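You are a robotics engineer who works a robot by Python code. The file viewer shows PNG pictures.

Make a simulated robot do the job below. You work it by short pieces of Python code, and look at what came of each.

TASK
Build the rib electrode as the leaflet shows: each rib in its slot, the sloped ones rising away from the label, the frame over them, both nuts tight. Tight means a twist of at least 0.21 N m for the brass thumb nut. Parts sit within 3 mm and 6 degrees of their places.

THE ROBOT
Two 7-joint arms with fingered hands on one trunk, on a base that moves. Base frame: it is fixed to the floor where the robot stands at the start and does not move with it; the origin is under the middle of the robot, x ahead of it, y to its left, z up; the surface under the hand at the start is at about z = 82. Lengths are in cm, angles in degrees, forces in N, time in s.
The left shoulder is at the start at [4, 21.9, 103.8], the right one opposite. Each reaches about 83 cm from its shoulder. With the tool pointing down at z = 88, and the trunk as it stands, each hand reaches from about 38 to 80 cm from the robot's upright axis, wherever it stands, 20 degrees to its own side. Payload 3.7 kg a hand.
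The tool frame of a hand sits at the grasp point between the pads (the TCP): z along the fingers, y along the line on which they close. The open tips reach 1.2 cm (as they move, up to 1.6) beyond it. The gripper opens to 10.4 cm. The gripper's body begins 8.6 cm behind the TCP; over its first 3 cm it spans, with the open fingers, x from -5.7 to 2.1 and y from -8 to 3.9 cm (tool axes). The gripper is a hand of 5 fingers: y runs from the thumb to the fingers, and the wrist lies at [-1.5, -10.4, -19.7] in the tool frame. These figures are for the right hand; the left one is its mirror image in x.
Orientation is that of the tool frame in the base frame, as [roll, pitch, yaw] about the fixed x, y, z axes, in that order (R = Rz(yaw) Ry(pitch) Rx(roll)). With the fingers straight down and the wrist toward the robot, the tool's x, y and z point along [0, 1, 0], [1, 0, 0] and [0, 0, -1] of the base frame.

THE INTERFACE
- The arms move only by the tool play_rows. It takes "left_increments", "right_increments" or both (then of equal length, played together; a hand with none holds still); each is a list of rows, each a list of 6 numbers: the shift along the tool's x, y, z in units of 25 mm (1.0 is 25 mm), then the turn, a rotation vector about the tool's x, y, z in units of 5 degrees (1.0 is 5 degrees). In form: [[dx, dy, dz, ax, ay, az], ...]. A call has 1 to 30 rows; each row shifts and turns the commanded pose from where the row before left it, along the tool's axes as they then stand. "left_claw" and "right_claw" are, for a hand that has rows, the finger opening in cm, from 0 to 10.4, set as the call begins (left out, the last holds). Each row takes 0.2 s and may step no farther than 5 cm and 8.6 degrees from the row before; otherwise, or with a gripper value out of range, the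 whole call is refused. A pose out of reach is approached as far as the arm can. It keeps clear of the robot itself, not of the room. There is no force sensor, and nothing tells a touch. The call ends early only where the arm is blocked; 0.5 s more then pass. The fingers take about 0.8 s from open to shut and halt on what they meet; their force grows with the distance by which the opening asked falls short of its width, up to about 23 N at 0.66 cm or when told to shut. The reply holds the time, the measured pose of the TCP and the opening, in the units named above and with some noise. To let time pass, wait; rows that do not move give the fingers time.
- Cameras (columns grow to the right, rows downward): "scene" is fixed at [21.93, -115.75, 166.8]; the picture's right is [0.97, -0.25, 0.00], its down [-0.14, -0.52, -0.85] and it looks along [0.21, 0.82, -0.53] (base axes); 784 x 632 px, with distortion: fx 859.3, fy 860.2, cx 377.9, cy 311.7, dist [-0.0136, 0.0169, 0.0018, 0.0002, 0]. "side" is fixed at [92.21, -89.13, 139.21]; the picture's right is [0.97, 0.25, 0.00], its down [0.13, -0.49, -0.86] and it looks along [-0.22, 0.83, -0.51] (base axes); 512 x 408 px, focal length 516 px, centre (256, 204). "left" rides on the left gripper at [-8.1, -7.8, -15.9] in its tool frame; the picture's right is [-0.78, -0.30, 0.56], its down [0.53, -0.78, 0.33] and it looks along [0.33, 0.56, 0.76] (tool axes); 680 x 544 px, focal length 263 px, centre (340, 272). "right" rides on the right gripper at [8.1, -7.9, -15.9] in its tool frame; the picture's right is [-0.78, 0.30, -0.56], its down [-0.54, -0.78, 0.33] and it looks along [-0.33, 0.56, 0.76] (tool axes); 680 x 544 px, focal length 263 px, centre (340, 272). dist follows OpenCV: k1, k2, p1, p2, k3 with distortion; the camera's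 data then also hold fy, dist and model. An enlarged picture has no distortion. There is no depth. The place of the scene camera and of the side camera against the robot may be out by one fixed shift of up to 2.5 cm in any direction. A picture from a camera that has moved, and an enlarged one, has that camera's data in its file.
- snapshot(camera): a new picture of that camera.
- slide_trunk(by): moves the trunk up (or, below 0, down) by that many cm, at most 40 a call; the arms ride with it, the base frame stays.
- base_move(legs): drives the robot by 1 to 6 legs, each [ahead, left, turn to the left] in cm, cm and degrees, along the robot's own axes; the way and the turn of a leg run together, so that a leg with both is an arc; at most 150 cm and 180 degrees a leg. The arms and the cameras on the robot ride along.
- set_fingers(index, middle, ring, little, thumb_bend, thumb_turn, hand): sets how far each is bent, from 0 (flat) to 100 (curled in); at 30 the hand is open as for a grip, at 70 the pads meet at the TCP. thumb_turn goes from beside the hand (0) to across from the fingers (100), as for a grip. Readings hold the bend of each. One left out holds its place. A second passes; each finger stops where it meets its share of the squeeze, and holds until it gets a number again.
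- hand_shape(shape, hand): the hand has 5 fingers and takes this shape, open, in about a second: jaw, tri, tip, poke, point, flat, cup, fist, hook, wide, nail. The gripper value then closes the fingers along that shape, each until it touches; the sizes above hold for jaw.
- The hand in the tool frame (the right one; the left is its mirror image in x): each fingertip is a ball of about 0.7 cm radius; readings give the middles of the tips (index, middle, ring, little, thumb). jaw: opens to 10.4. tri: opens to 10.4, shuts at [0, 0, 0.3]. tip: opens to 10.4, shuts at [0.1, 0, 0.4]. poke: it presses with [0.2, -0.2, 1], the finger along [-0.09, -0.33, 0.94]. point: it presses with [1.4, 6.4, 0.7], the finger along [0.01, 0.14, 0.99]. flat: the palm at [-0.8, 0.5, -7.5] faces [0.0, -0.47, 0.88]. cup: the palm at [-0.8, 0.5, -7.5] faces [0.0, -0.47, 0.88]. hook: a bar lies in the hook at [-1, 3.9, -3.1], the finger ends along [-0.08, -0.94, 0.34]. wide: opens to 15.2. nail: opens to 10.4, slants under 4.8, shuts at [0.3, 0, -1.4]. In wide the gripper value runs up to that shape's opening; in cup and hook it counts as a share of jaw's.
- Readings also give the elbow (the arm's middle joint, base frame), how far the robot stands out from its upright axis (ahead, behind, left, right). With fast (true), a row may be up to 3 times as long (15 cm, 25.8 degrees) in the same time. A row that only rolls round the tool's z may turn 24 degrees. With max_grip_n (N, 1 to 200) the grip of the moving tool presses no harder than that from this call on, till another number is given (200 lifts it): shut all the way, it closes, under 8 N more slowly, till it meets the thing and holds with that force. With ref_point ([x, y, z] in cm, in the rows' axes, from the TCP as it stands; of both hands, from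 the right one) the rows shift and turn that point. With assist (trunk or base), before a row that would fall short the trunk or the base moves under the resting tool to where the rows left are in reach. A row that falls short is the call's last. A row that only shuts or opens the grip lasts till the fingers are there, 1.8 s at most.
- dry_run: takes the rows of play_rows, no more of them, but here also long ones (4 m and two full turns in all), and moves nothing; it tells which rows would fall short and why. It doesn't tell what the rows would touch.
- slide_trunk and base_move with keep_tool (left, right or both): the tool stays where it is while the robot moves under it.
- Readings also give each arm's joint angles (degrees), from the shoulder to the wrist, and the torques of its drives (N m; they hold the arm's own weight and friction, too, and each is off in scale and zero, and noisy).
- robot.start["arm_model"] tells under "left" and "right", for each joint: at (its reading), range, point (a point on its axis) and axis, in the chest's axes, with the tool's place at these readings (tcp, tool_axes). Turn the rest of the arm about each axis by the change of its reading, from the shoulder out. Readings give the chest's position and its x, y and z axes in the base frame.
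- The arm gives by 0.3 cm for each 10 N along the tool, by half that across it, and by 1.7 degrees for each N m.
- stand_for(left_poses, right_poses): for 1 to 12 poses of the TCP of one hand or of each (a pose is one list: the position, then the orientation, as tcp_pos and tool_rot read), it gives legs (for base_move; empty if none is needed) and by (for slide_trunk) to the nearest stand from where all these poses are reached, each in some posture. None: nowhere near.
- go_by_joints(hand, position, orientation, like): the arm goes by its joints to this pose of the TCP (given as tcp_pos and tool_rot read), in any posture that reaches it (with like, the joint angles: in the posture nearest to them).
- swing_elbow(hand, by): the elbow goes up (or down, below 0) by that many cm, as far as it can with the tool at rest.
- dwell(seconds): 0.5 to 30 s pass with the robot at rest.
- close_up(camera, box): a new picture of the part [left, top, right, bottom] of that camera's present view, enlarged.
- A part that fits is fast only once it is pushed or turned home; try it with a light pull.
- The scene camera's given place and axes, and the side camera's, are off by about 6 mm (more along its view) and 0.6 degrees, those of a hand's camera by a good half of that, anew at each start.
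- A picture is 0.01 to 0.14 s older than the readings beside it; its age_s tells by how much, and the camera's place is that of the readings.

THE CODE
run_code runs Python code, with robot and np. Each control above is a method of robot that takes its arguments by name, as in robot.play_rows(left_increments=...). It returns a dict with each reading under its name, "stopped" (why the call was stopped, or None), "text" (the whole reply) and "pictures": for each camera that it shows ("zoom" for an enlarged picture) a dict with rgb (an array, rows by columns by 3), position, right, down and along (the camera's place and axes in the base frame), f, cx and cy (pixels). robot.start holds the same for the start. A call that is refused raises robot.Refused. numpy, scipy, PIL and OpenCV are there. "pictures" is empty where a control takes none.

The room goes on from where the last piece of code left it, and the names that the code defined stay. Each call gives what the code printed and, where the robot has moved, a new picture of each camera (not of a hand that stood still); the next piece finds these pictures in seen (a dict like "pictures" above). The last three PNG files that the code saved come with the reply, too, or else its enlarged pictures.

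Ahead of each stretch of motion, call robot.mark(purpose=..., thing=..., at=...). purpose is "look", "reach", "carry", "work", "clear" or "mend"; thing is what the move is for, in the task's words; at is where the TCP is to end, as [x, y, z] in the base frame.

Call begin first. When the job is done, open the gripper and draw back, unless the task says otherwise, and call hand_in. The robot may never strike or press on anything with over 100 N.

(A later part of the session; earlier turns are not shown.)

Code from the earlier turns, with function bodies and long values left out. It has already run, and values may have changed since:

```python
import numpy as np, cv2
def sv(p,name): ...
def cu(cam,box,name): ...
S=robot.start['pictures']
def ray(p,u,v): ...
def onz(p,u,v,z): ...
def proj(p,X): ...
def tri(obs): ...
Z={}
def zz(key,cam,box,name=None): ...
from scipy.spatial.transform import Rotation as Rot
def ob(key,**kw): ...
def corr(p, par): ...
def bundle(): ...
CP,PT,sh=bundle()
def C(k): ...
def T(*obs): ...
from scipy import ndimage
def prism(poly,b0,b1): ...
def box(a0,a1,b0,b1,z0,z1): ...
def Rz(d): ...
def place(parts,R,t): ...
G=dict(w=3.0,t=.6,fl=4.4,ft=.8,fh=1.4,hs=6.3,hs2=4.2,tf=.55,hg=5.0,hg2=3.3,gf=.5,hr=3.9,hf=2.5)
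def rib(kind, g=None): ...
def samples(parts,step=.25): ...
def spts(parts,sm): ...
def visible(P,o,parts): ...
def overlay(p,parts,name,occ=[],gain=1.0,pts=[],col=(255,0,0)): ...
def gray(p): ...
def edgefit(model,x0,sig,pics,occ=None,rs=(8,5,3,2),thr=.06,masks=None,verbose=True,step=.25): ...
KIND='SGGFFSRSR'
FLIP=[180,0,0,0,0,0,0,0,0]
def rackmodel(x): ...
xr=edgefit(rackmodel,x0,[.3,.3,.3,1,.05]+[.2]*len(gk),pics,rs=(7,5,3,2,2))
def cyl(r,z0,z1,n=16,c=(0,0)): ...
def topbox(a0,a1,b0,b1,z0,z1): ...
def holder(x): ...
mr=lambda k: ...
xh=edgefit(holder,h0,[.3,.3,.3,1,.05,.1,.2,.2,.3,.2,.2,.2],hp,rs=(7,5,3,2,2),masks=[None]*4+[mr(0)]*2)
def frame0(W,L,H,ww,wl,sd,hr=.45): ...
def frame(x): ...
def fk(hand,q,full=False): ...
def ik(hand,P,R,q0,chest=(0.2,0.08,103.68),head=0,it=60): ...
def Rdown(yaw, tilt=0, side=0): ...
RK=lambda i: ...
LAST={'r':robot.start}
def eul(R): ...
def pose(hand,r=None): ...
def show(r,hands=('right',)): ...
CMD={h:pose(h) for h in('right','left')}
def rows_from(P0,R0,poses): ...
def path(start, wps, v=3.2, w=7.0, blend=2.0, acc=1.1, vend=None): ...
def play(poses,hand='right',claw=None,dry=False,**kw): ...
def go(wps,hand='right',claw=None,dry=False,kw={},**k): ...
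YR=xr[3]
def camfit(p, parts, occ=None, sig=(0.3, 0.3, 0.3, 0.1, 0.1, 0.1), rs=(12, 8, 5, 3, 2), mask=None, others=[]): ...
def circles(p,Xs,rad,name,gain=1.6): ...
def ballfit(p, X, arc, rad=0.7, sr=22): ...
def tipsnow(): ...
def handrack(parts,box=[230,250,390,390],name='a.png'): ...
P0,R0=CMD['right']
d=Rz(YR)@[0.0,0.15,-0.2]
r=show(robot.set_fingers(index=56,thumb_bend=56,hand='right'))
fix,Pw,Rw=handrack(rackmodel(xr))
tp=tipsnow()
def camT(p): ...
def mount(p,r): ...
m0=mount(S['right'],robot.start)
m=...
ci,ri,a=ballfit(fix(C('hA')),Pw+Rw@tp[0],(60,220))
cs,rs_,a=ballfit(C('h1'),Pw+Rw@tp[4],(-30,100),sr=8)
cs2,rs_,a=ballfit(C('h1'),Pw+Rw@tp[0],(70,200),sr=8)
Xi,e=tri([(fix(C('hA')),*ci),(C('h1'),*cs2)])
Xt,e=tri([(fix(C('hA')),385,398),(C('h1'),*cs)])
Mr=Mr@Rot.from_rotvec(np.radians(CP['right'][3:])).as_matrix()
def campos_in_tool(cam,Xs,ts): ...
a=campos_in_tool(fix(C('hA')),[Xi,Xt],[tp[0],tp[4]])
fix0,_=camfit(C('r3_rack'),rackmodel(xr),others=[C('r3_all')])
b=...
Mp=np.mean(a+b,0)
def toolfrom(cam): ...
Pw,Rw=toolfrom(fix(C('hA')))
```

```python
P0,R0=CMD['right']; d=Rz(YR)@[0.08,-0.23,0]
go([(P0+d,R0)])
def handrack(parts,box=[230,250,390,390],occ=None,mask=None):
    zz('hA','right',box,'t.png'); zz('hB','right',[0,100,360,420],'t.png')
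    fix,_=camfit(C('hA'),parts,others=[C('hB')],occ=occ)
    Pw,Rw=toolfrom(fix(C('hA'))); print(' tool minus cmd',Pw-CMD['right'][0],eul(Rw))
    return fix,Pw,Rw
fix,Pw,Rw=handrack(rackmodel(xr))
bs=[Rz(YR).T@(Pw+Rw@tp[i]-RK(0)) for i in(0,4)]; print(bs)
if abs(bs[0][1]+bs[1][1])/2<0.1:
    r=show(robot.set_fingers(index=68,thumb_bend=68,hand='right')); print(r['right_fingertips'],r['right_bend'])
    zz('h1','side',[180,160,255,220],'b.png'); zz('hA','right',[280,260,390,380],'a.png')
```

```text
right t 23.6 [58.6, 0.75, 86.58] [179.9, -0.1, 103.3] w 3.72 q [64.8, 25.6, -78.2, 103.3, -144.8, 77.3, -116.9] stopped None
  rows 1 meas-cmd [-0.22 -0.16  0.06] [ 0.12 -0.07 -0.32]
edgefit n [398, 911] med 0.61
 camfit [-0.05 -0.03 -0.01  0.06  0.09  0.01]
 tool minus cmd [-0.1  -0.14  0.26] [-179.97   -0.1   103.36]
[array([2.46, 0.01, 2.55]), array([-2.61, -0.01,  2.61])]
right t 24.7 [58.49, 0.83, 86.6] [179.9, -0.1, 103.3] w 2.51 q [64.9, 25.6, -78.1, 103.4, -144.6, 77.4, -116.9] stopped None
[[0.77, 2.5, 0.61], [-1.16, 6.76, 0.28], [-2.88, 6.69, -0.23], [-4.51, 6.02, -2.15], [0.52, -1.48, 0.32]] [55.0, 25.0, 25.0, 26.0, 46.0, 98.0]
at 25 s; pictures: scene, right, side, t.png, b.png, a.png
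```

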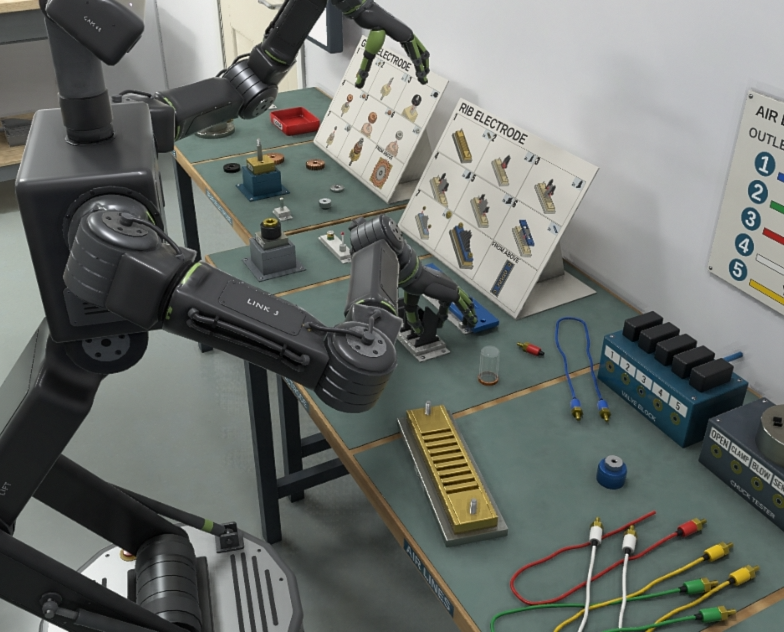

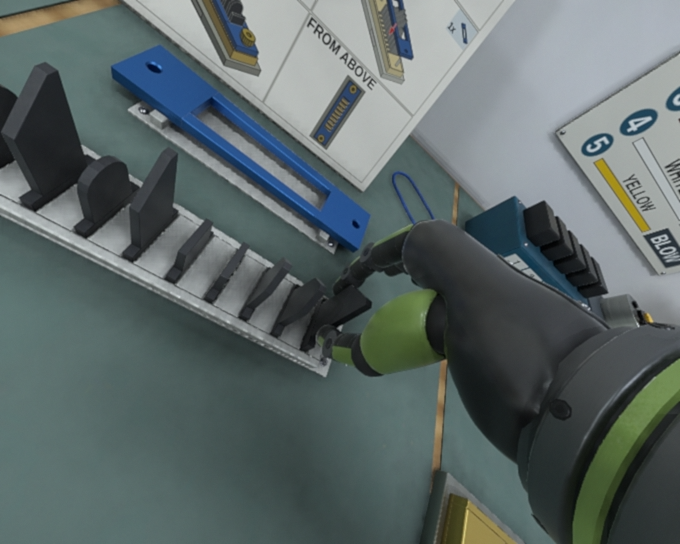

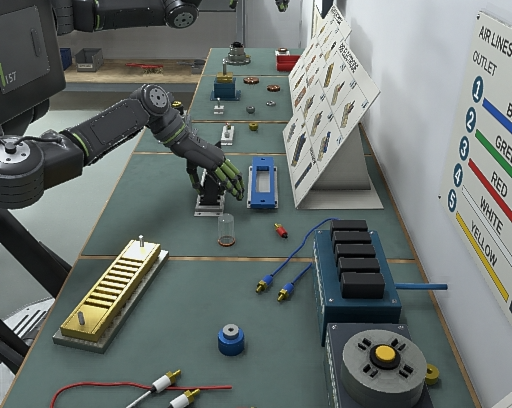

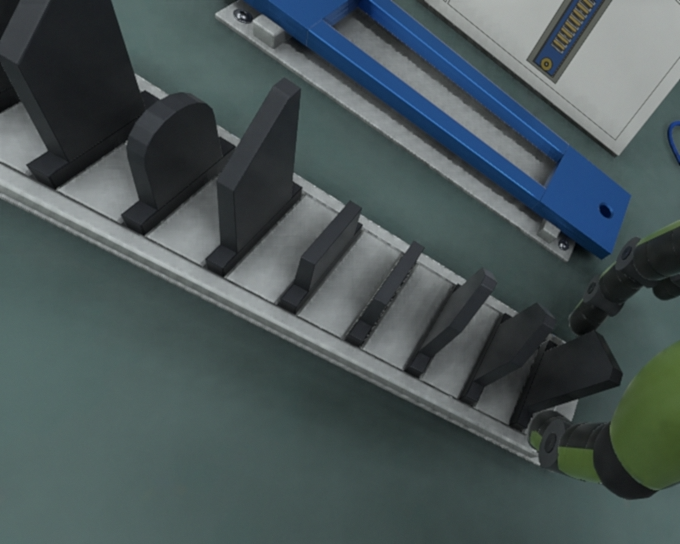

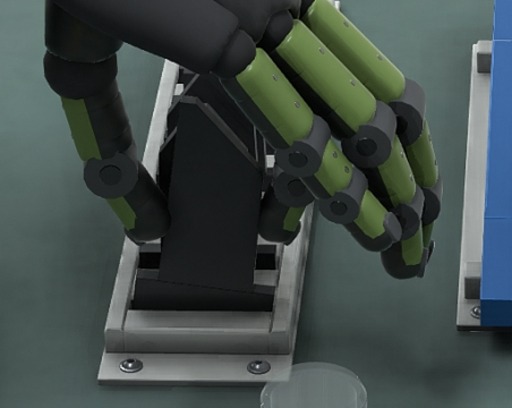

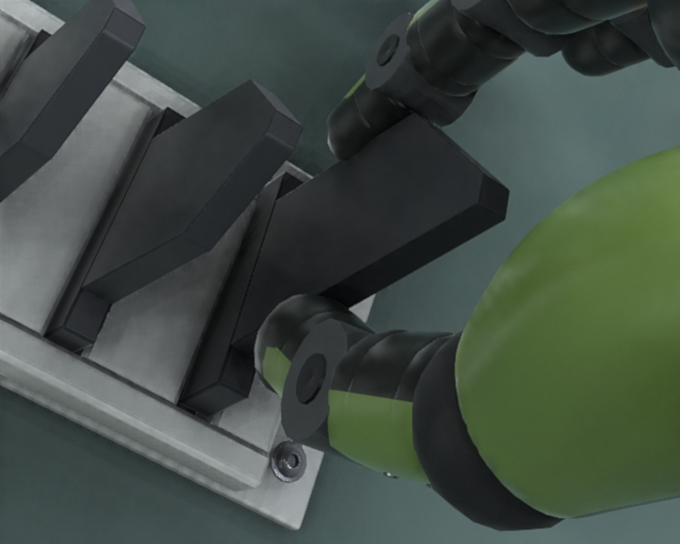

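```python
robot.mark(purpose='carry',thing='first sloped rib',at=[52.6,-31.1,89])
P0,R0=CMD['right']
r=go([(P0+[0,0,3.5],R0)],v=1.2,acc=.4); print(r['right_fingertips'],r['right_bend'])
zz('h1','side',[180,145,255,220],'b.png'); zz('hA','right',[280,260,390,380],'a.png');zz('h2','scene',[385,275,475,365],'c.png')
```

```text
right t 26.9 [58.54, 0.86, 90.08] [-179.9, 0.1, 103.9] w 2.51 q [68.3, 25.6, -76.4, 105.2, -140.7, 80.7, -117.7] stopped None
  rows 6 meas-cmd [-0.28 -0.05  0.06] [-0.12  0.07  0.28]
[[0.74, 2.67, 0.55], [-1.16, 6.76, 0.28], [-2.88, 6.69, -0.23], [-4.51, 6.02, -2.15], [0.53, -1.32, 0.27]] [53.0, 25.0, 25.0, 26.0, 45.0, 99.0]
at 27 s; pictures: scene, right, side, b.png, a.png, c.png
```

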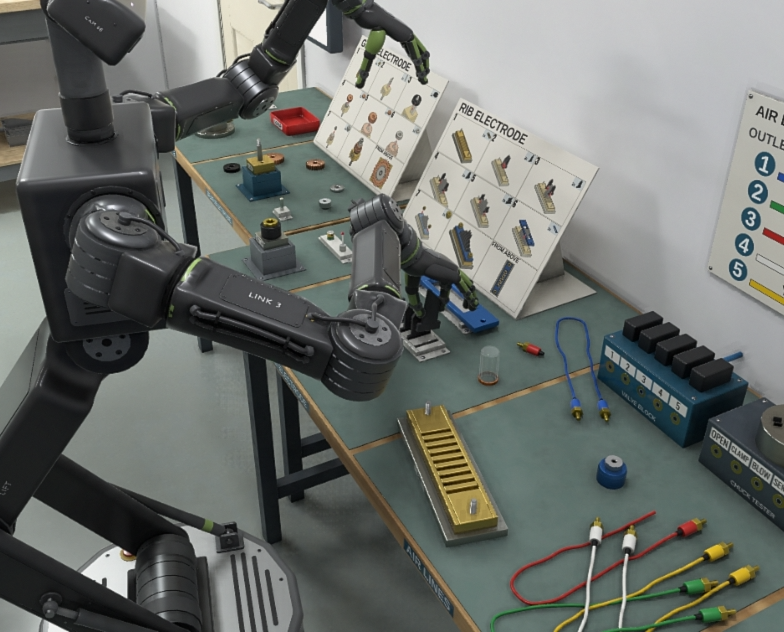

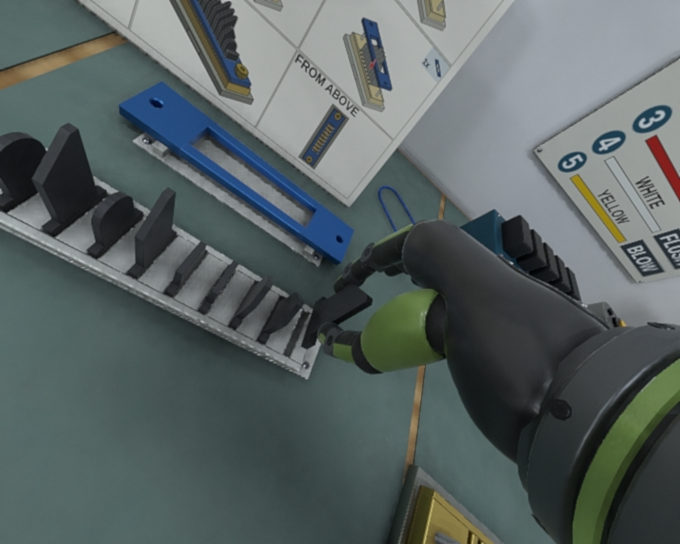

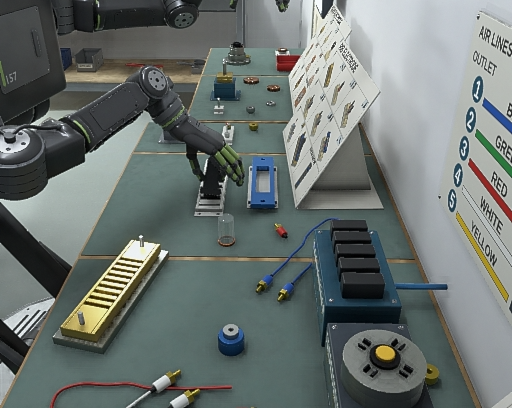

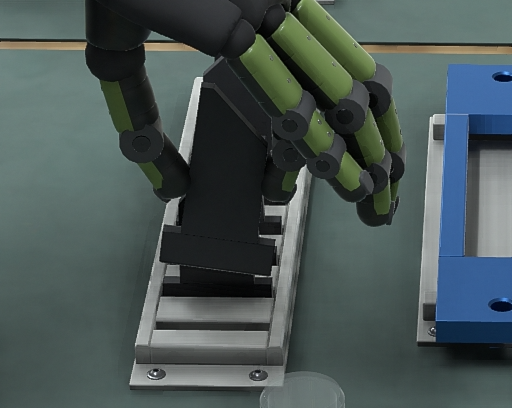

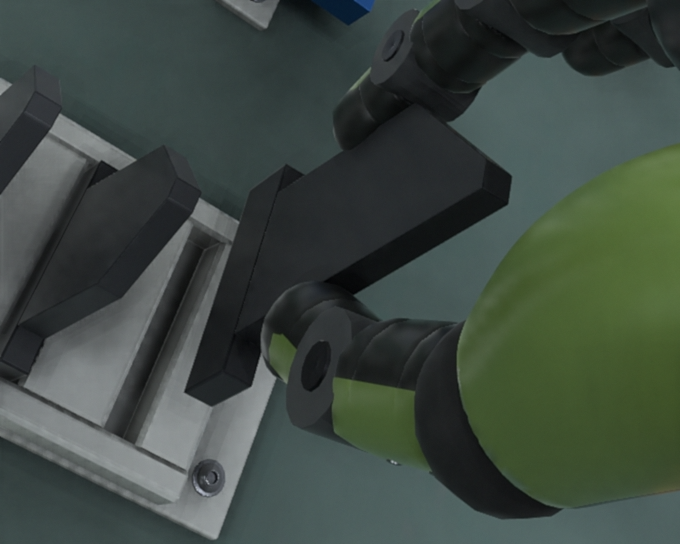

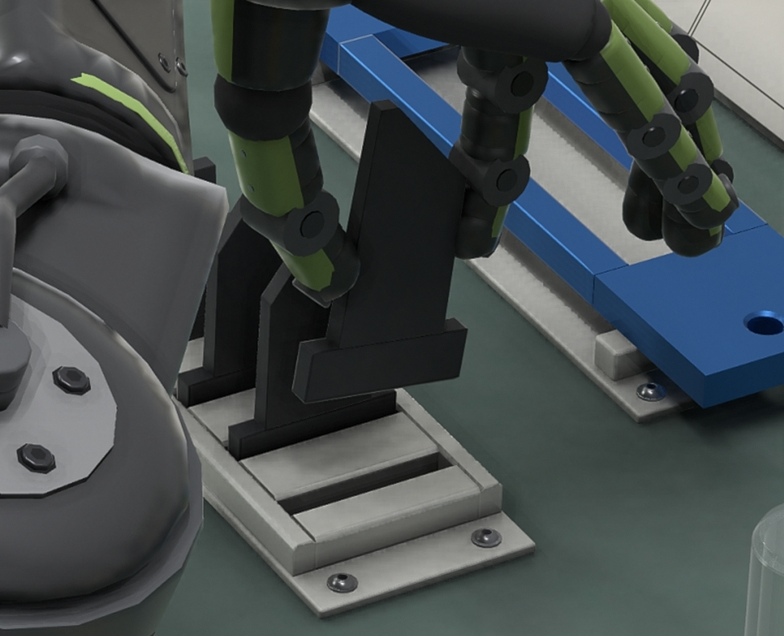

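```python
def rackparts(present):
    g=dict(G); g['fh']=.55; parts=[]
    for i in present: parts+=place(rib(KIND[i],g),Rz(YR+FLIP[i]),RK(i))
    return parts
def sphere(X,r):
    d=np.array([[a,b,c] for a in(-1,0,1) for b in(-1,0,1) for c in(-1,0,1) if a or b or c],float); d/=np.linalg.norm(d,axis=1)[:,None]
    return X+d*r,[]
def capsule(A,B,r): return np.vstack([sphere(A,r)[0],sphere(B,r)[0]]),[]
def fingers_occ(Pw,Rw):
    tp=tipsnow(); W=lambda v:Pw+Rw@np.array(v,float); o=[]
    o.append(capsule(W(tp[4]),W(tp[4]+[0,-1.5,-2.3]),.85)); o.append(capsule(W(tp[4]+[0,-1.5,-2.3]),W([.3,-3.8,-6]),1.0)); o.append(capsule(W([.3,-3.8,-6]),W([0,-3.5,-10]),1.6))
    o.append(capsule(W(tp[0]),W(tp[0]+[0,.7,-2.1]),.75)); o.append(capsule(W(tp[0]+[0,.7,-2.1]),W([1.1,3.4,-4.5]),.85)); o.append(capsule(W([1.1,3.4,-4.5]),W([1.1,1.8,-8]),.9))
    for i,k in((1,[-.8,2,-8]),(2,[-2.6,1.6,-8]),(3,[-4.3,.9,-8.5])):
        m=(tp[i]+k)/2+[0,.5,-.3]; o.append(capsule(W(tp[i]),W(m),.85)); o.append(capsule(W(m),W(k),.9))
    o.append((np.array([W([x,y,z]) for x in(-5.5,2.2) for y,z in((2,-7),(-5,-11.5),(-3,-15),(3,-9.5))]),[]))
    return o
def ribfit(kind,P0,R0,pics,occ,sig=(.3,.3,.3,3,3,3),rs=(12,8,5,3,2),fh=False):
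    def md(x):
        g=dict(G)
        if fh: g['fh']=x[6]
        return place(rib(kind,g),Rot.from_rotvec(np.radians(x[3:6])).as_matrix()@R0,P0+x[:3])
    x=edgefit(md,np.r_[np.zeros(6),[G['fh']] if fh else []],np.r_[sig,[.2] if fh else []],pics,occ=occ,rs=rs,step=.15)
    if fh: print('fh',x[6]); G['fh']=x[6]
    return P0+x[:3],Rot.from_rotvec(np.radians(x[3:6])).as_matrix()@R0
present=list(range(1,9)); G['fh']=1.2
Z['hC']=Z['hA']
fix,Pw,Rw=handrack(rackparts(present))
occ=fingers_occ(Pw,Rw); pics=[fix(C('hC')),C('h1'),C('h2')]
Pg,Rg=ribfit('S',RK(0)+Rz(YR)@[.27,0,3.75],Rz(YR)@Rot.from_euler('y',7.5,degrees=True).as_matrix()@Rz(180),pics,occ,fh=True)
print(Pg,eul(Rg)); inh=(Rw.T@(Pg-Pw),Rw.T@Rg); print('in hand',inh[0],eul(inh[1]))
for p,n in zip(pics,'abc'): overlay(p,place(rib('S'),Rg,Pg),n+'.png',occ=occ,gain=1.7)
```

```text
edgefit n [284, 859] med 0.57
 camfit [ 0.23  0.02 -0.06  0.03  0.49  0.07]
 tool minus cmd [-0.13 -0.04  0.22] [-179.53   -0.01  103.8 ]
edgefit n [165, 267, 231] med 0.63
fh 1.307421106701981
[58.94  1.4  87.36] [   0.71   -8.98 -165.14]
in hand [0.46 0.39 2.88] [-179.27    8.5   -91.06]
at 27 s; pictures: a.png, b.png, c.png
```

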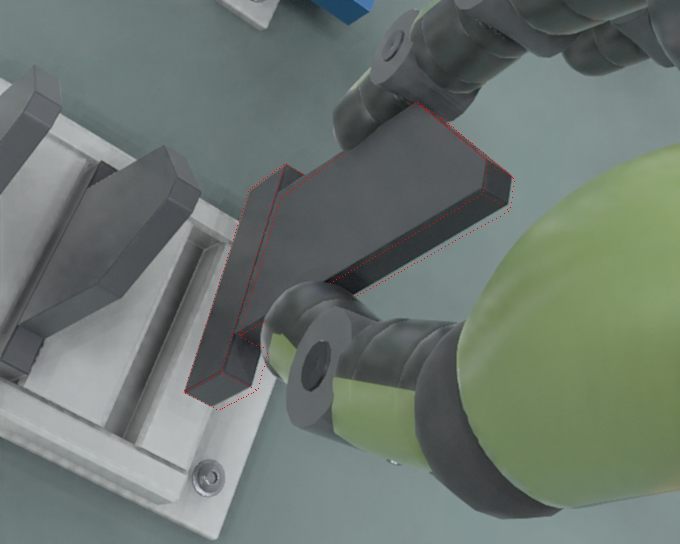

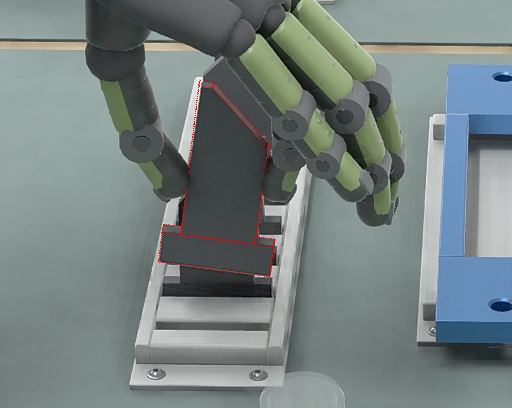

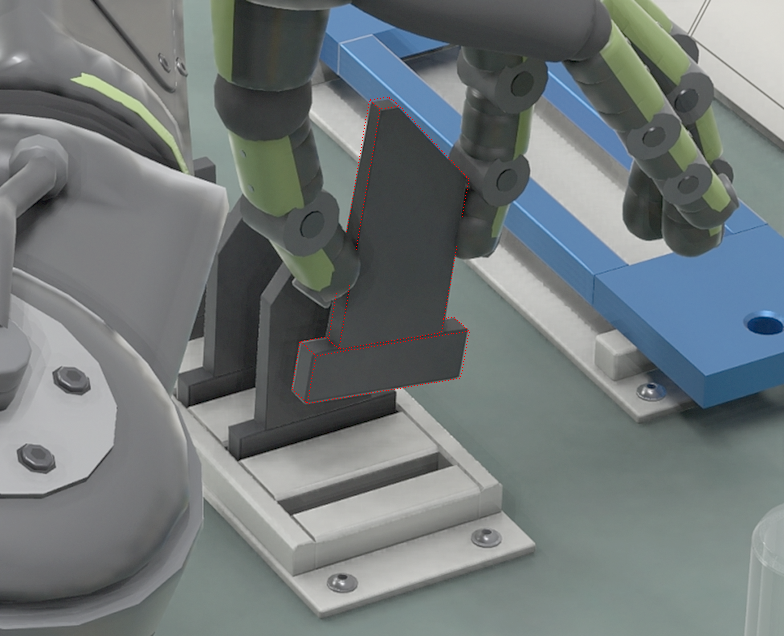

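```python
SL=lambda j: xh[:3]+Rz(xh[3])@[0,j*xh[4],0]
def tool_for(Pg,Rg,inh):
    R=Rg@inh[1].T; return Pg-R@inh[0],R
Pt,Rt=tool_for(SL(-1)+[0,0,G['fh']+1.0],Rz(xh[3]),inh); print(Pt,eul(Rt))
def turnpath(P0,R0,P1,R1,dyaw,via=[],n=12):
    # waypoints with a prescribed turn about the vertical; via: (s,offset) bulges
    E=Rz(-dyaw)@R1@R0.T; rv=Rot.from_matrix(E).as_rotvec()
    out=[]
    for s in np.arange(1,n+1)/n:
        off=np.array([np.interp(s,[0]+[a for a,b in via]+[1],[0]+[b[k] for a,b in via]+[0]) for k in range(3)])
        out.append((P0+(P1-P0)*s+off,Rz(dyaw*s)@Rot.from_rotvec(rv*s).as_matrix()@R0))
    return out
P0,R0=CMD['right']
wps=turnpath(P0,R0,Pt+[0,0,2.5],Rt,-193.9,via=[(.17,[-1,0,4.5]),(.5,[-1,0,4]),(.83,[0,0,2])])+[(Pt,Rt)]
q=LAST['r']['right_joint angles']
for ch in [(8.3,3,116.7),(8.3,3,122)]:
    q=LAST['r']['right_joint angles']
    for P,R in wps:
        q,e,ea,el=ik('right',P,R,q,chest=ch); print(np.round(P,1),np.round(q),round(e,1),round(ea,1),np.round(el))
r=robot.dry_run(right_increments=rows_from(P0,R0,wps)); print(r['text'])
```

```text
[ 53.42 -30.62  90.36] [171.51  -0.89 -91.34]
[57.9 -1.7 92.5] [  97.   25. -107.  109. -128.   75.  -84.] 0.0 0.0 [ 42. -31. 120.]
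[56.9 -4.3 94.9] [ 104.   23. -111.  111. -120.   83.  -68.] 0.0 0.0 [ 41. -30. 123.]
[56.5 -7.  95.1] [ 108.   21. -115.  110. -113.   89.  -54.] 0.0 0.0 [ 41. -29. 125.]
[56.  -9.6 95.2] [ 110.   19. -119.  107. -105.   93.  -43.] 0.0 0.0 [ 41. -28. 127.]
[ 55.6 -12.2  95.3] [ 112.   18. -122.  103.  -96.   96.  -33.] 0.0 0.0 [ 41. -27. 127.]
[ 55.1 -14.9  95.4] [ 112.   17. -124.   98.  -88.   99.  -24.] 0.0 0.0 [ 41. -27. 128.]
[ 54.9 -17.5  95.2] [ 111.   18. -126.   91.  -81.  102.  -17.] 0.0 0.0 [ 41. -27. 127.]
[ 54.7 -20.1  94.9] [ 110.   20. -128.   84.  -74.  105.  -10.] 0.0 0.0 [ 41. -28. 126.]
[ 54.5 -22.7  94.6] [ 108.   22. -128.   77.  -68.  108.   -4.] 0.0 0.0 [ 41. -29. 125.]
[ 54.3 -25.4  94.4] [ 105.   25. -128.   69.  -62.  111.    3.] 0.0 0.0 [ 41. -31. 123.]
[ 53.9 -28.   93.6] [ 102.   29. -127.   62.  -58.  113.   10.] 0.0 0.0 [ 40. -33. 122.]
[ 53.4 -30.6  92.9] [  99.   33. -125.   55.  -53.  114.   18.] 0.0 0.1 [ 39. -35. 120.]
[ 53.4 -30.6  90.4] [  95.   33. -123.   54.  -55.  113.   17.] 0.0 0.0 [ 40. -35. 118.]
[57.9 -1.7 92.5] [  90.   24. -110.  106. -135.   73.  -81.] 0.0 0.0 [ 42. -30. 122.]
[56.9 -4.3 94.9] [  97.   22. -113.  109. -128.   82.  -66.] 0.0 0.0 [ 42. -29. 125.]
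[56.5 -7.  95.1] [ 100.   20. -116.  108. -121.   88.  -52.] 0.0 0.0 [ 42. -28. 126.]
[56.  -9.6 95.2] [ 102.   18. -119.  105. -112.   92.  -40.] 0.0 0.0 [ 42. -27. 128.]
[ 55.6 -12.2  95.3] [ 104.   17. -122.  101. -103.   96.  -30.] 0.0 0.0 [ 42. -27. 128.]
[ 55.1 -14.9  95.4] [ 104.   17. -124.   96.  -94.   98.  -21.] 0.0 0.0 [ 42. -27. 129.]
[ 54.9 -17.5  95.2] [ 103.   18. -125.   90.  -87.  101.  -14.] 0.0 0.0 [ 42. -27. 128.]
[ 54.7 -20.1  94.9] [ 102.   20. -126.   82.  -80.  103.   -8.] 0.0 0.0 [ 42. -28. 127.]
[ 54.5 -22.7  94.6] [ 100.   22. -126.   75.  -73.  106.   -2.] 0.0 0.0 [ 42. -30. 126.]
[ 54.3 -25.4  94.4] [  97.   25. -125.   67.  -67.  108.    4.] 0.0 0.0 [ 41. -31. 125.]
[ 53.9 -28.   93.6] [  94.   28. -124.   59.  -62.  110.   10.] 0.0 0.0 [ 41. -33. 123.]
[ 53.4 -30.6  92.9] [  91.   32. -121.   52.  -57.  111.   16.] 0.0 0.0 [ 40. -34. 122.]
[ 53.4 -30.6  90.4] [  87.   31. -120.   49.  -59.  110.   15.] 0.0 0.0 [ 40. -34. 120.]
every row is in reach
right fingertips at the last pose, as now bent (base frame): [[50.5, -31.3, 90.2], [46.6, -29.4, 91.1], [46.7, -27.6, 91.6], [47.7, -26.0, 93.3], [54.5, -31.2, 90.0]]
at 27 s; pictures: scene, side
```

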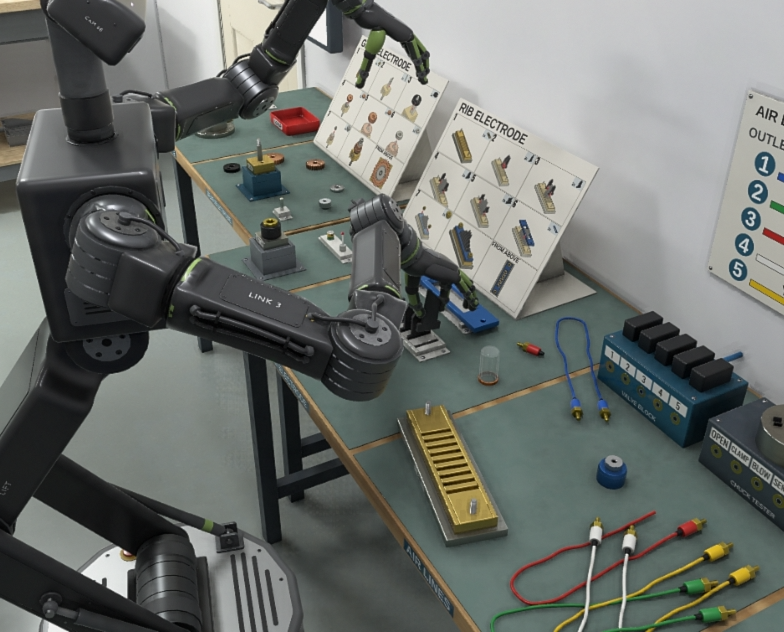

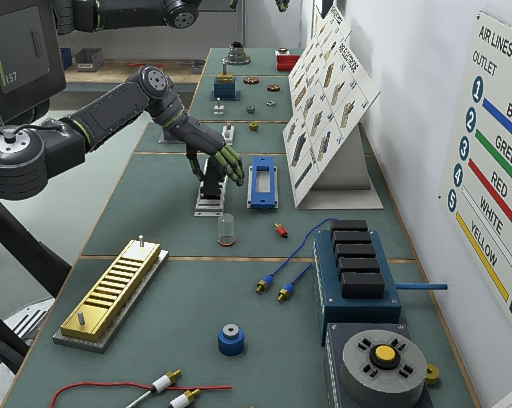

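```python
wps[-1]=(wps[-1][0]+[0,0,-.2],wps[-1][1])
r=go(wps,w=7.6,vend=.5); print(r['right_fingertips'],r['right_bend'],r['right_elbow'],r['chest position'])
zz('hs','scene',[400,410,500,500],'a.png'); zz('hd','side',[80,225,165,310],'b.png'); zz('hA','right',[230,250,390,390],'c.png')
```

```text
right t 33.9 [53.28, -30.7, 90.21] [171.6, -0.7, -91.4] w 2.51 q [97.2, 33.2, -126.3, 55.8, -53.0, 111.3, 17.3] stopped None
  rows 31 meas-cmd [-0.14 -0.08  0.05] [ 0.18 -0.09 -0.06]
[[0.74, 2.67, 0.55], [-1.16, 6.76, 0.28], [-2.88, 6.69, -0.23], [-4.51, 6.02, -2.15], [0.53, -1.32, 0.27]] [53.0, 25.0, 25.0, 26.0, 45.0, 99.0] [39.38, -34.69, 118.96] [8.4, 2.96, 116.32]
at 34 s; pictures: scene, right, side, a.png, b.png, c.png
```

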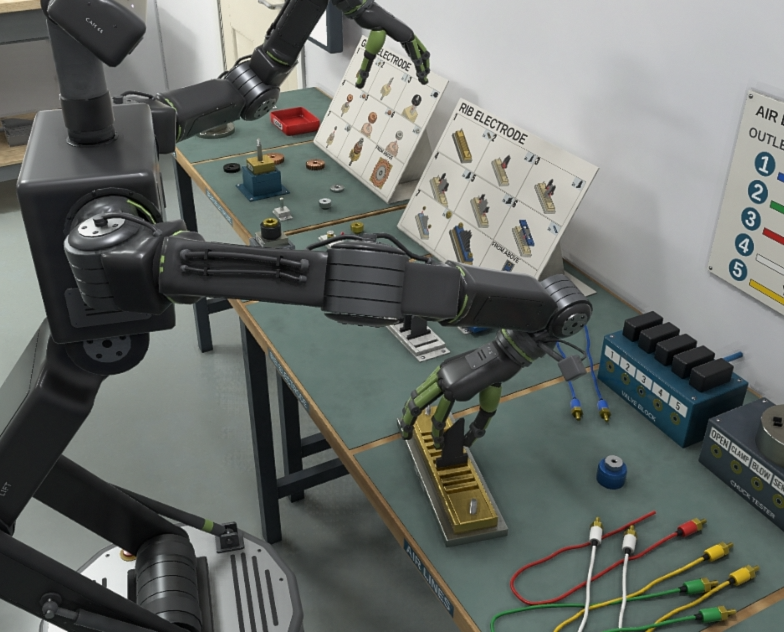

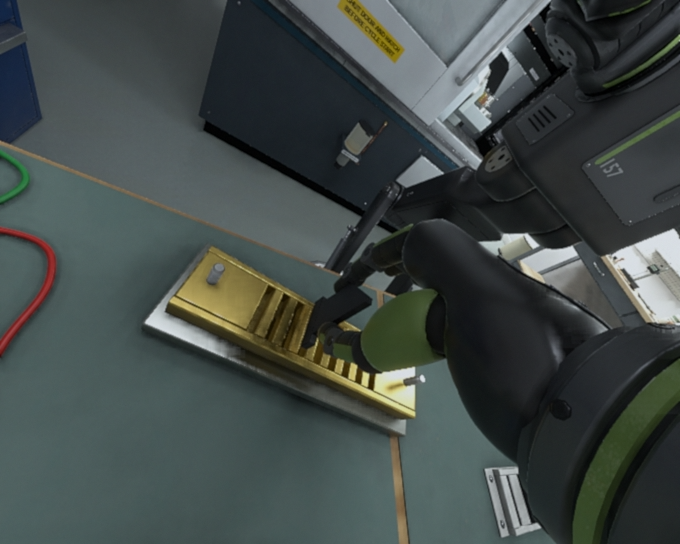

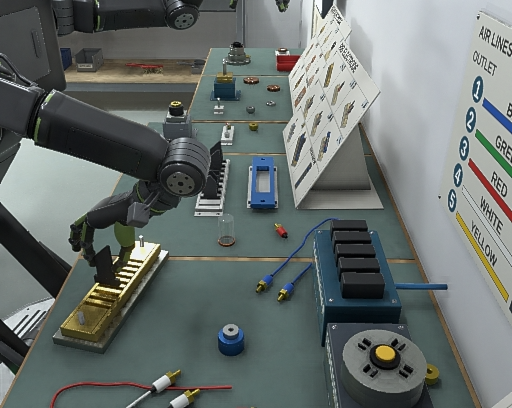

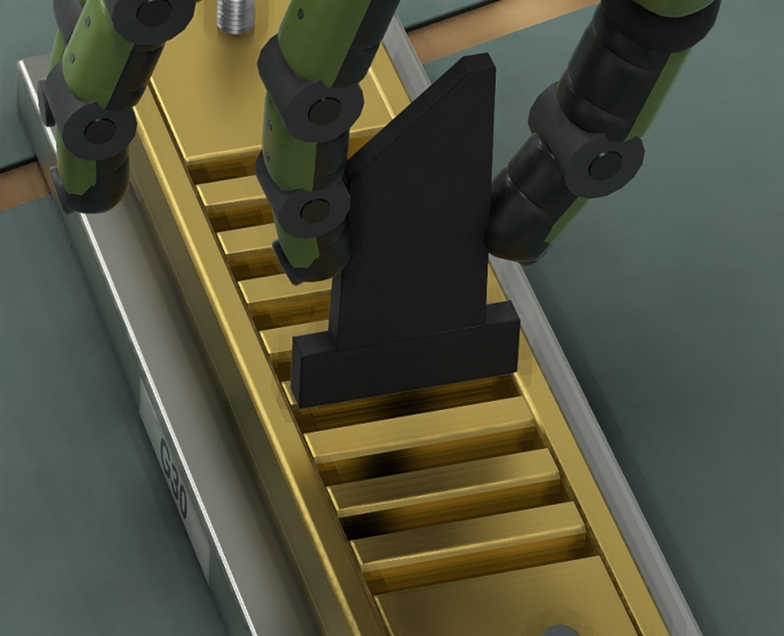

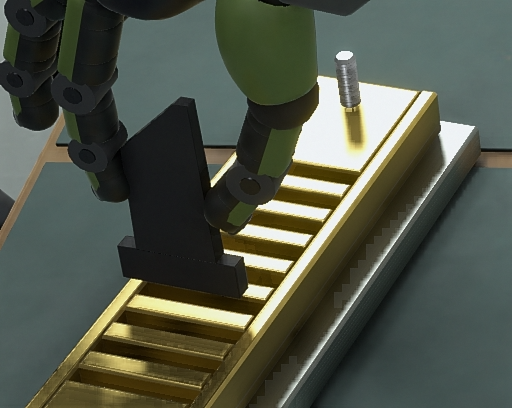

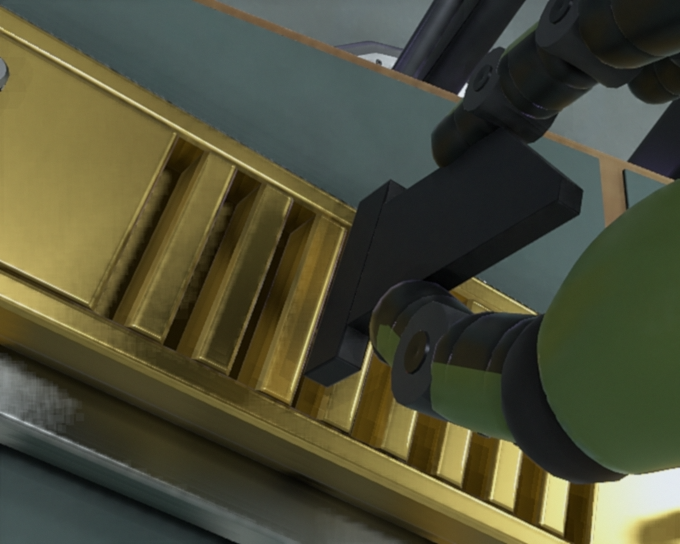

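```python
def edgefit(model,x0,sig,pics,occ=None,rs=(8,5,3,2),thr=.06,masks=None,verbose=True,step=.25,dsig=3.,camx=None):
    # camx: optional function (x,ip,P)->P that moves points for one picture (camera error)
    x=np.array(x0,float); x0=x.copy(); sig=np.array(sig,float); camx=camx or (lambda x,ip,P:P)
    for r in rs:
        parts=model(x); sm=samples(parts,step); P_,D=spts(parts,sm); M=[]
        oc=occ(x) if callable(occ) else (occ or [])
        for ip,p in enumerate(pics):
            g=gray(p); H,W=g.shape[:2]; P=camx(x,ip,P_)
            v=visible(P_,p['position'],parts+oc); uv=proj(p,P); tn=proj(p,P+D*1e-3)-uv; tn/=np.linalg.norm(tn,axis=1)[:,None]+1e-12
            nr=np.c_[-tn[:,1],tn[:,0]]
            v&=(uv[:,0]>r+3)&(uv[:,0]<W-r-4)&(uv[:,1]>r+3)&(uv[:,1]<H-r-4)
            if masks and masks[ip] is not None: v&=masks[ip](uv,P)
            idx=np.where(v)[0]
            if not len(idx): continue
            s=np.arange(-r-.5,r+.75,.5); prof=0
            for k in (-2,0,2):
                q=uv[idx,None,:]+nr[idx,None,:]*s[None,:,None]+k*tn[idx,None,:]
                prof=prof+np.stack([ndimage.map_coordinates(g[...,c],[q[...,1],q[...,0]],order=1) for c in range(3)],-1)/3
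            gr=np.linalg.norm(prof[:,2:]-prof[:,:-2],axis=-1); ss=s[1:-1]
            b=(np.sqrt(gr)*np.exp(-.5*(ss/r)**2)*np.c_[np.zeros(len(gr)),(gr[:,1:-1]>=gr[:,2:])&(gr[:,1:-1]>=gr[:,:-2]),np.zeros(len(gr))]).argmax(1)
            ok=(b>0)&(gr[np.arange(len(b)),b]>thr); idx=idx[ok]; b=b[ok]; gr=gr[ok]; ar=np.arange(len(b))
            y0,y1,y2=gr[ar,b-1],gr[ar,b],gr[ar,b+1]; o=ss[b]+.25*(y0-y2)/(y0-2*y1+y2-1e-9)
            M.append((ip,idx,uv[idx]+nr[idx]*o[:,None],nr[idx],np.minimum(1,np.sqrt(y1/.6))))
        def dat(x):
            P,_=spts(model(x),sm)
            return np.concatenate([((proj(pics[ip],camx(x,ip,P[i]))-q)*n).sum(1) for ip,i,q,n,w in M])
        w0=np.concatenate([m[4] for m in M]); c=max(1,r/3)
        for it in range(5):
            e=dat(x); J=np.stack([(dat(x+np.eye(len(x))[k]*sig[k]*1e-3)-e)*1e3 for k in range(len(x))],1)
            w=w0**2/(1+(e/c)**2)/dsig**2
            A=J.T@(J*w[:,None])+np.eye(len(x)); x=x-sig*np.linalg.solve(A,J.T@(w*e)+(x-x0)/sig)
    edgefit.sd=np.sqrt(np.diag(np.linalg.inv(A)))*sig
    if verbose: print('edgefit n',[len(m[1]) for m in M],'med',round(float(np.median(np.abs(dat(x)))),2))
    return x
def report(Pg,Rg,j):
    Rh=Rz(xh[3]); f=Rh.T@(Pg+Rg@[0,0,-G['fh']]-SL(j)); e=np.degrees(Rot.from_matrix(Rh.T@Rg).as_rotvec())
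    print('  foot bottom rel slot',np.round(f,3).tolist(),'rot',e); return f,e
def guess_tool():
    return toolfrom(C('hA'))
Pw,Rw=guess_tool(); occ=fingers_occ(Pw,Rw); HP=holder(xh)
Pg,Rg=ribfit('S',Pw+Rw@inh[0],Rw@inh[1],[C('hs'),C('hd')],occ,rs=(14,9,5,3,2)); report(Pg,Rg,-1); print(edgefit.sd)
zz('hB','right',[140,230,430,440],'t.png')
fix,_=camfit(C('hA'),HP,others=[C('hB')],occ=occ+place(rib('S'),Rg,Pg))
Pg2,Rg2=ribfit('S',Pg,Rg,[C('hs'),C('hd'),fix(C('hA'))],occ,rs=(6,4,3,2)); report(Pg2,Rg2,-1); print(edgefit.sd)
for p,n in zip([C('hs'),C('hd'),fix(C('hA'))],'abc'): overlay(p,place(rib('S'),Rg,Pg)+HP,n+'.png',occ=occ,gain=1.5)
```

```text
edgefit n [95, 205] med 0.62
  foot bottom rel slot [-0.664, 0.156, 0.459] rot [-4.32  0.29 -0.87]
[0.02 0.02 0.02 0.29 0.26 0.59]
edgefit n [308, 438] med 0.42
 camfit [-0.04  0.15 -0.05 -0.01 -0.02 -0.06]
edgefit n [106, 203, 86] med 0.64
  foot bottom rel slot [-0.643, 0.069, 0.507] rot [-4.75  0.48  0.19]
[0.02 0.02 0.02 0.23 0.22 0.43]
at 34 s; pictures: a.png, b.png, c.png
```

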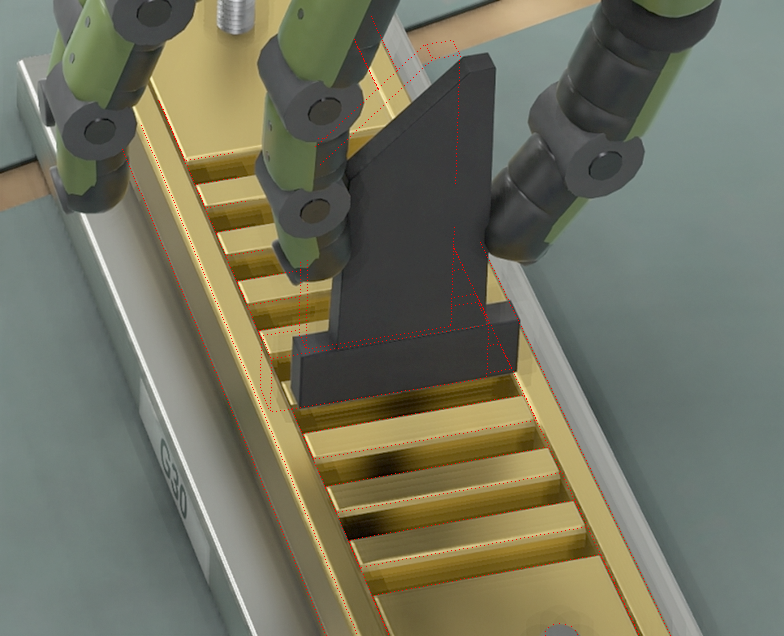

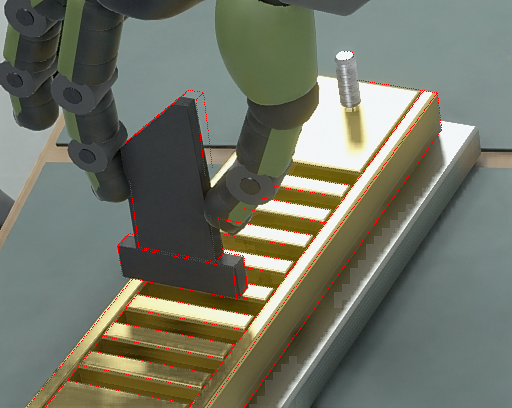

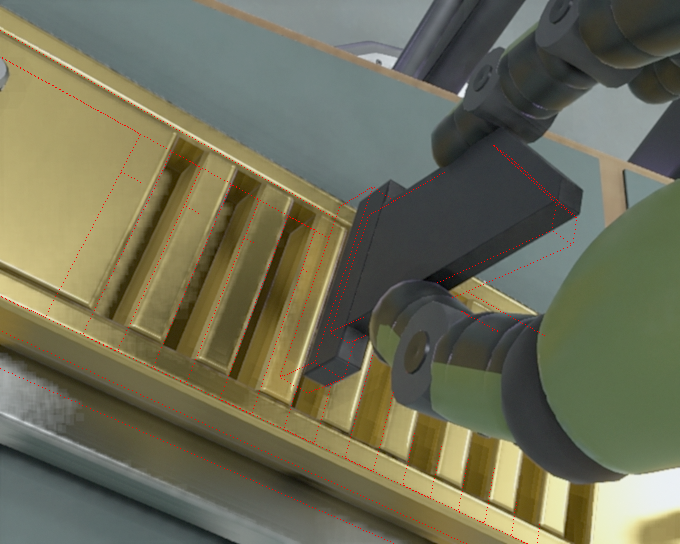

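```python
P,R=pose('right'); print('reading',P,'from cam',Pw, mount(Z['hA'],LAST['r'])[0],Z['hA']['position'])
occ=fingers_occ(P,R)
Pg,Rg=ribfit('S',SL(-1)+[0,0,G['fh']+.9],Rz(xh[3]),[C('hs'),C('hd')],occ,sig=(.3,.3,.3,1,1,1),rs=(16,12,8,5,3,2)); report(Pg,Rg,-1); print(edgefit.sd)
Rv=Rg@inh[1].T; Pv=Pg-Rv@inh[0]; print('tool by rib',Pv,eul(Rv))
def camat(p,Pw,Rw):
    q=dict(p); q['position']=Pw+Rw@Mp; q['right'],q['down'],q['along']=(Rw@Mr).T; return q
fix,_=camfit(camat(Z['hA'],Pv,R),HP+place(rib('S'),Rg,Pg),others=[camat(Z['hB'],Pv,R)],occ=occ,sig=(.3,.3,.3,.3,.3,.3))
hc=fix(camat(Z['hA'],Pv,R)); print(hc['position'],toolfrom(hc)[0])
Pg2,Rg2=ribfit('S',Pg,Rg,[C('hs'),C('hd'),hc],occ,rs=(6,4,3,2)); report(Pg2,Rg2,-1); print(edgefit.sd)
for p,n in zip([C('hs'),C('hd'),hc],'abc'): overlay(p,place(rib('S'),Rg,Pg)+HP,n+'.png',occ=occ,gain=1.5)
```

```text
reading [ 53.28 -30.7   90.21] from cam [ 52.79 -30.38  90.44] [  7.93  -7.55 -15.78] [ 62.86 -38.69 104.81]
edgefit n [203, 242] med 0.62
  foot bottom rel slot [-0.242, -0.345, 0.965] rot [ 0.36 -0.09 -0.52]
[0.01 0.02 0.02 0.18 0.17 0.39]
tool by rib [ 53.18 -30.99  90.33] [171.6   -0.52 -91.85]
edgefit n [455, 743] med 0.71
 camfit [ 0.13  0.11  0.1  -0.09 -0.02  0.33]
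[ 63.34 -39.24 104.81] [ 53.26 -30.97  90.42]
edgefit n [203, 240, 195] med 0.63
  foot bottom rel slot [-0.243, -0.351, 0.957] rot [ 0.15 -0.09 -1.09]
[0.01 0.01 0.01 0.13 0.13 0.28]
at 34 s; pictures: a.png, b.png, c.png
```

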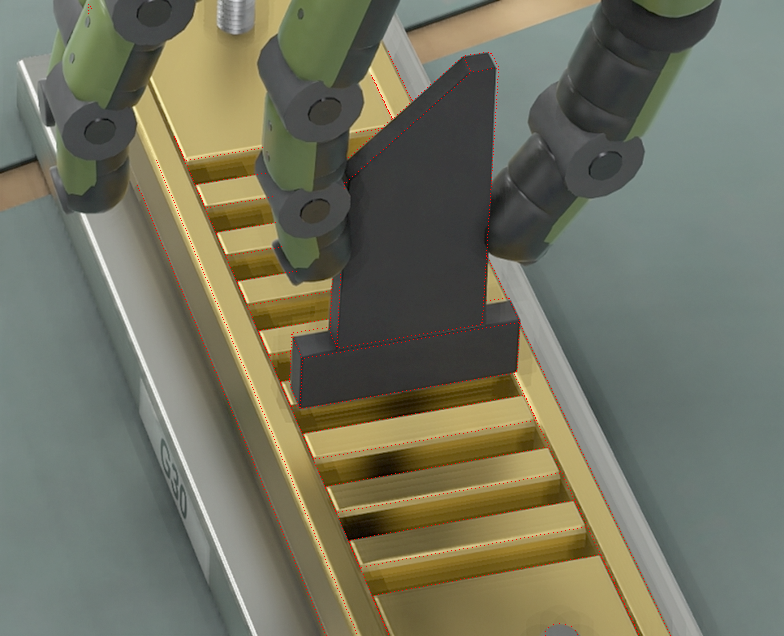

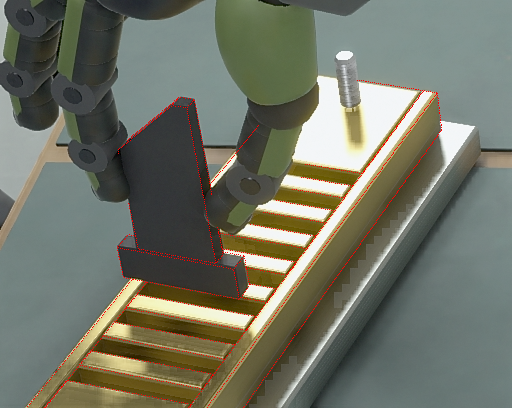

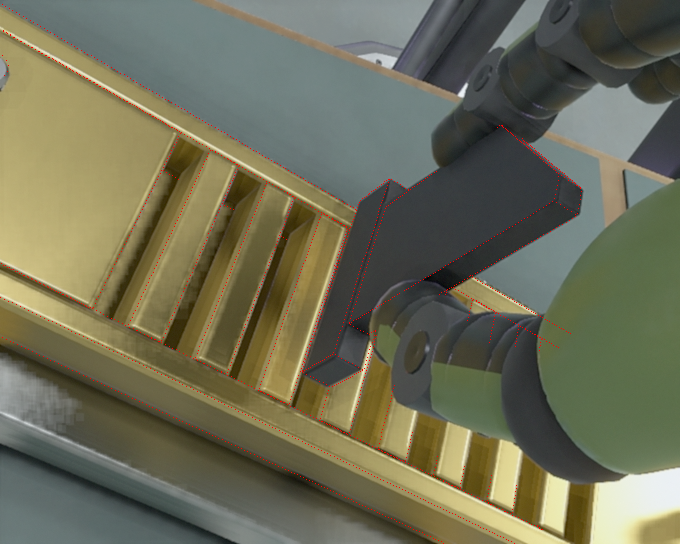

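```python
def corrected(Pg,Rg,j,h,rotgain=1.0,off=(0,0)):
    # commanded pose that brings the foot's bottom to height h over slot j
    Rh=Rz(xh[3]); Rt=Rh if (Rh.T@Rg)[0,0]>0 else Rh@Rz(180)
    dR=Rot.from_rotvec(Rot.from_matrix(Rt@Rg.T).as_rotvec()*rotgain).as_matrix()
    F=Pg+Rg@[0,0,-G['fh']]; P0,R0=CMD['right']
    return SL(j)+[off[0],off[1],h]+dR@(P0-F),dR@R0
placed=[]
def placedparts():
    o=[]
    for k,j in placed: o+=place(rib(k),Rz(xh[3]),SL(j)+[0,0,SEAT])
    return o
SEAT=0.0
def measure(kind,j,Pg,Rg,rs=(10,6,4,3,2),sig=(.2,.2,.2,1,1,1),draw=True):
    c=proj(C('Sscene'),SL(j)+[0,0,2.5]); zz('hs','scene',[int(c[0]-48),int(c[1]-42),int(c[0]+48),int(c[1]+42)],'t.png')
    c=proj(C('Sside'),SL(j)+[0,0,2.5]); zz('hd','side',[int(c[0]-42),int(c[1]-38),int(c[0]+42),int(c[1]+38)],'t.png')
    zz('hA','right',[240,265,390,390],'t.png'); zz('hB','right',[140,230,430,440],'t.png')
    R=pose('right')[1]; Pv=Pg-R@inh[0]; oc=fingers_occ(Pv,R); PP=placedparts()
    Pg,Rg=ribfit(kind,Pg,Rg,[C('hs'),C('hd')],oc+PP+HP,sig=sig,rs=rs); report(Pg,Rg,j)
    Pv=Pg-R@inh[0]
    fix,_=camfit(camat(Z['hA'],Pv,R),HP+PP+place(rib(kind),Rg,Pg),others=[camat(Z['hB'],Pv,R)],occ=oc,sig=(.3,.3,.3,.3,.3,.3))
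    hc=fix(camat(Z['hA'],Pv,R))
    Pg,Rg=ribfit(kind,Pg,Rg,[C('hs'),C('hd'),hc],oc+PP+HP,rs=(6,4,3,2)); f,e=report(Pg,Rg,j)
    if draw:
        for p,n in zip([C('hs'),C('hd'),hc],'abc'): overlay(p,place(rib(kind),Rg,Pg)+HP,n+'.png',occ=oc+PP,gain=1.5)
    return Pg,Rg,f,e
Pg,Rg=Pg2,Rg2
Pn,Rn=corrected(Pg,Rg,-1,.25,.75)
go([(Pn+[0,0,.3],Rn),(Pn,Rn)],acc=.2,blend=.2)
Pg,Rg,f,e=measure('S',-1,SL(-1)+[0,0,G['fh']+.25],Rz(xh[3]))
```

```text
right t 35.1 [53.45, -30.34, 89.48] [171.4, -0.7, -90.4] w 2.51 q [96.1, 32.1, -126.2, 54.7, -53.5, 111.0, 16.3] stopped None
  rows 3 meas-cmd [-0.21 -0.1   0.03] [0.3  0.05 0.12]
edgefit n [202, 233] med 0.67
  foot bottom rel slot [0.003, -0.001, 0.246] rot [ 0.35 -0.09  0.36]
edgefit n [359, 695] med 0.71
 camfit [ 0.06  0.03  0.12  0.1  -0.17  0.18]
edgefit n [194, 235, 177] med 0.66
  foot bottom rel slot [0.006, -0.031, 0.262] rot [ 0.05 -0.05  0.57]
at 35 s; pictures: scene, right, side, a.png, b.png, c.png
```

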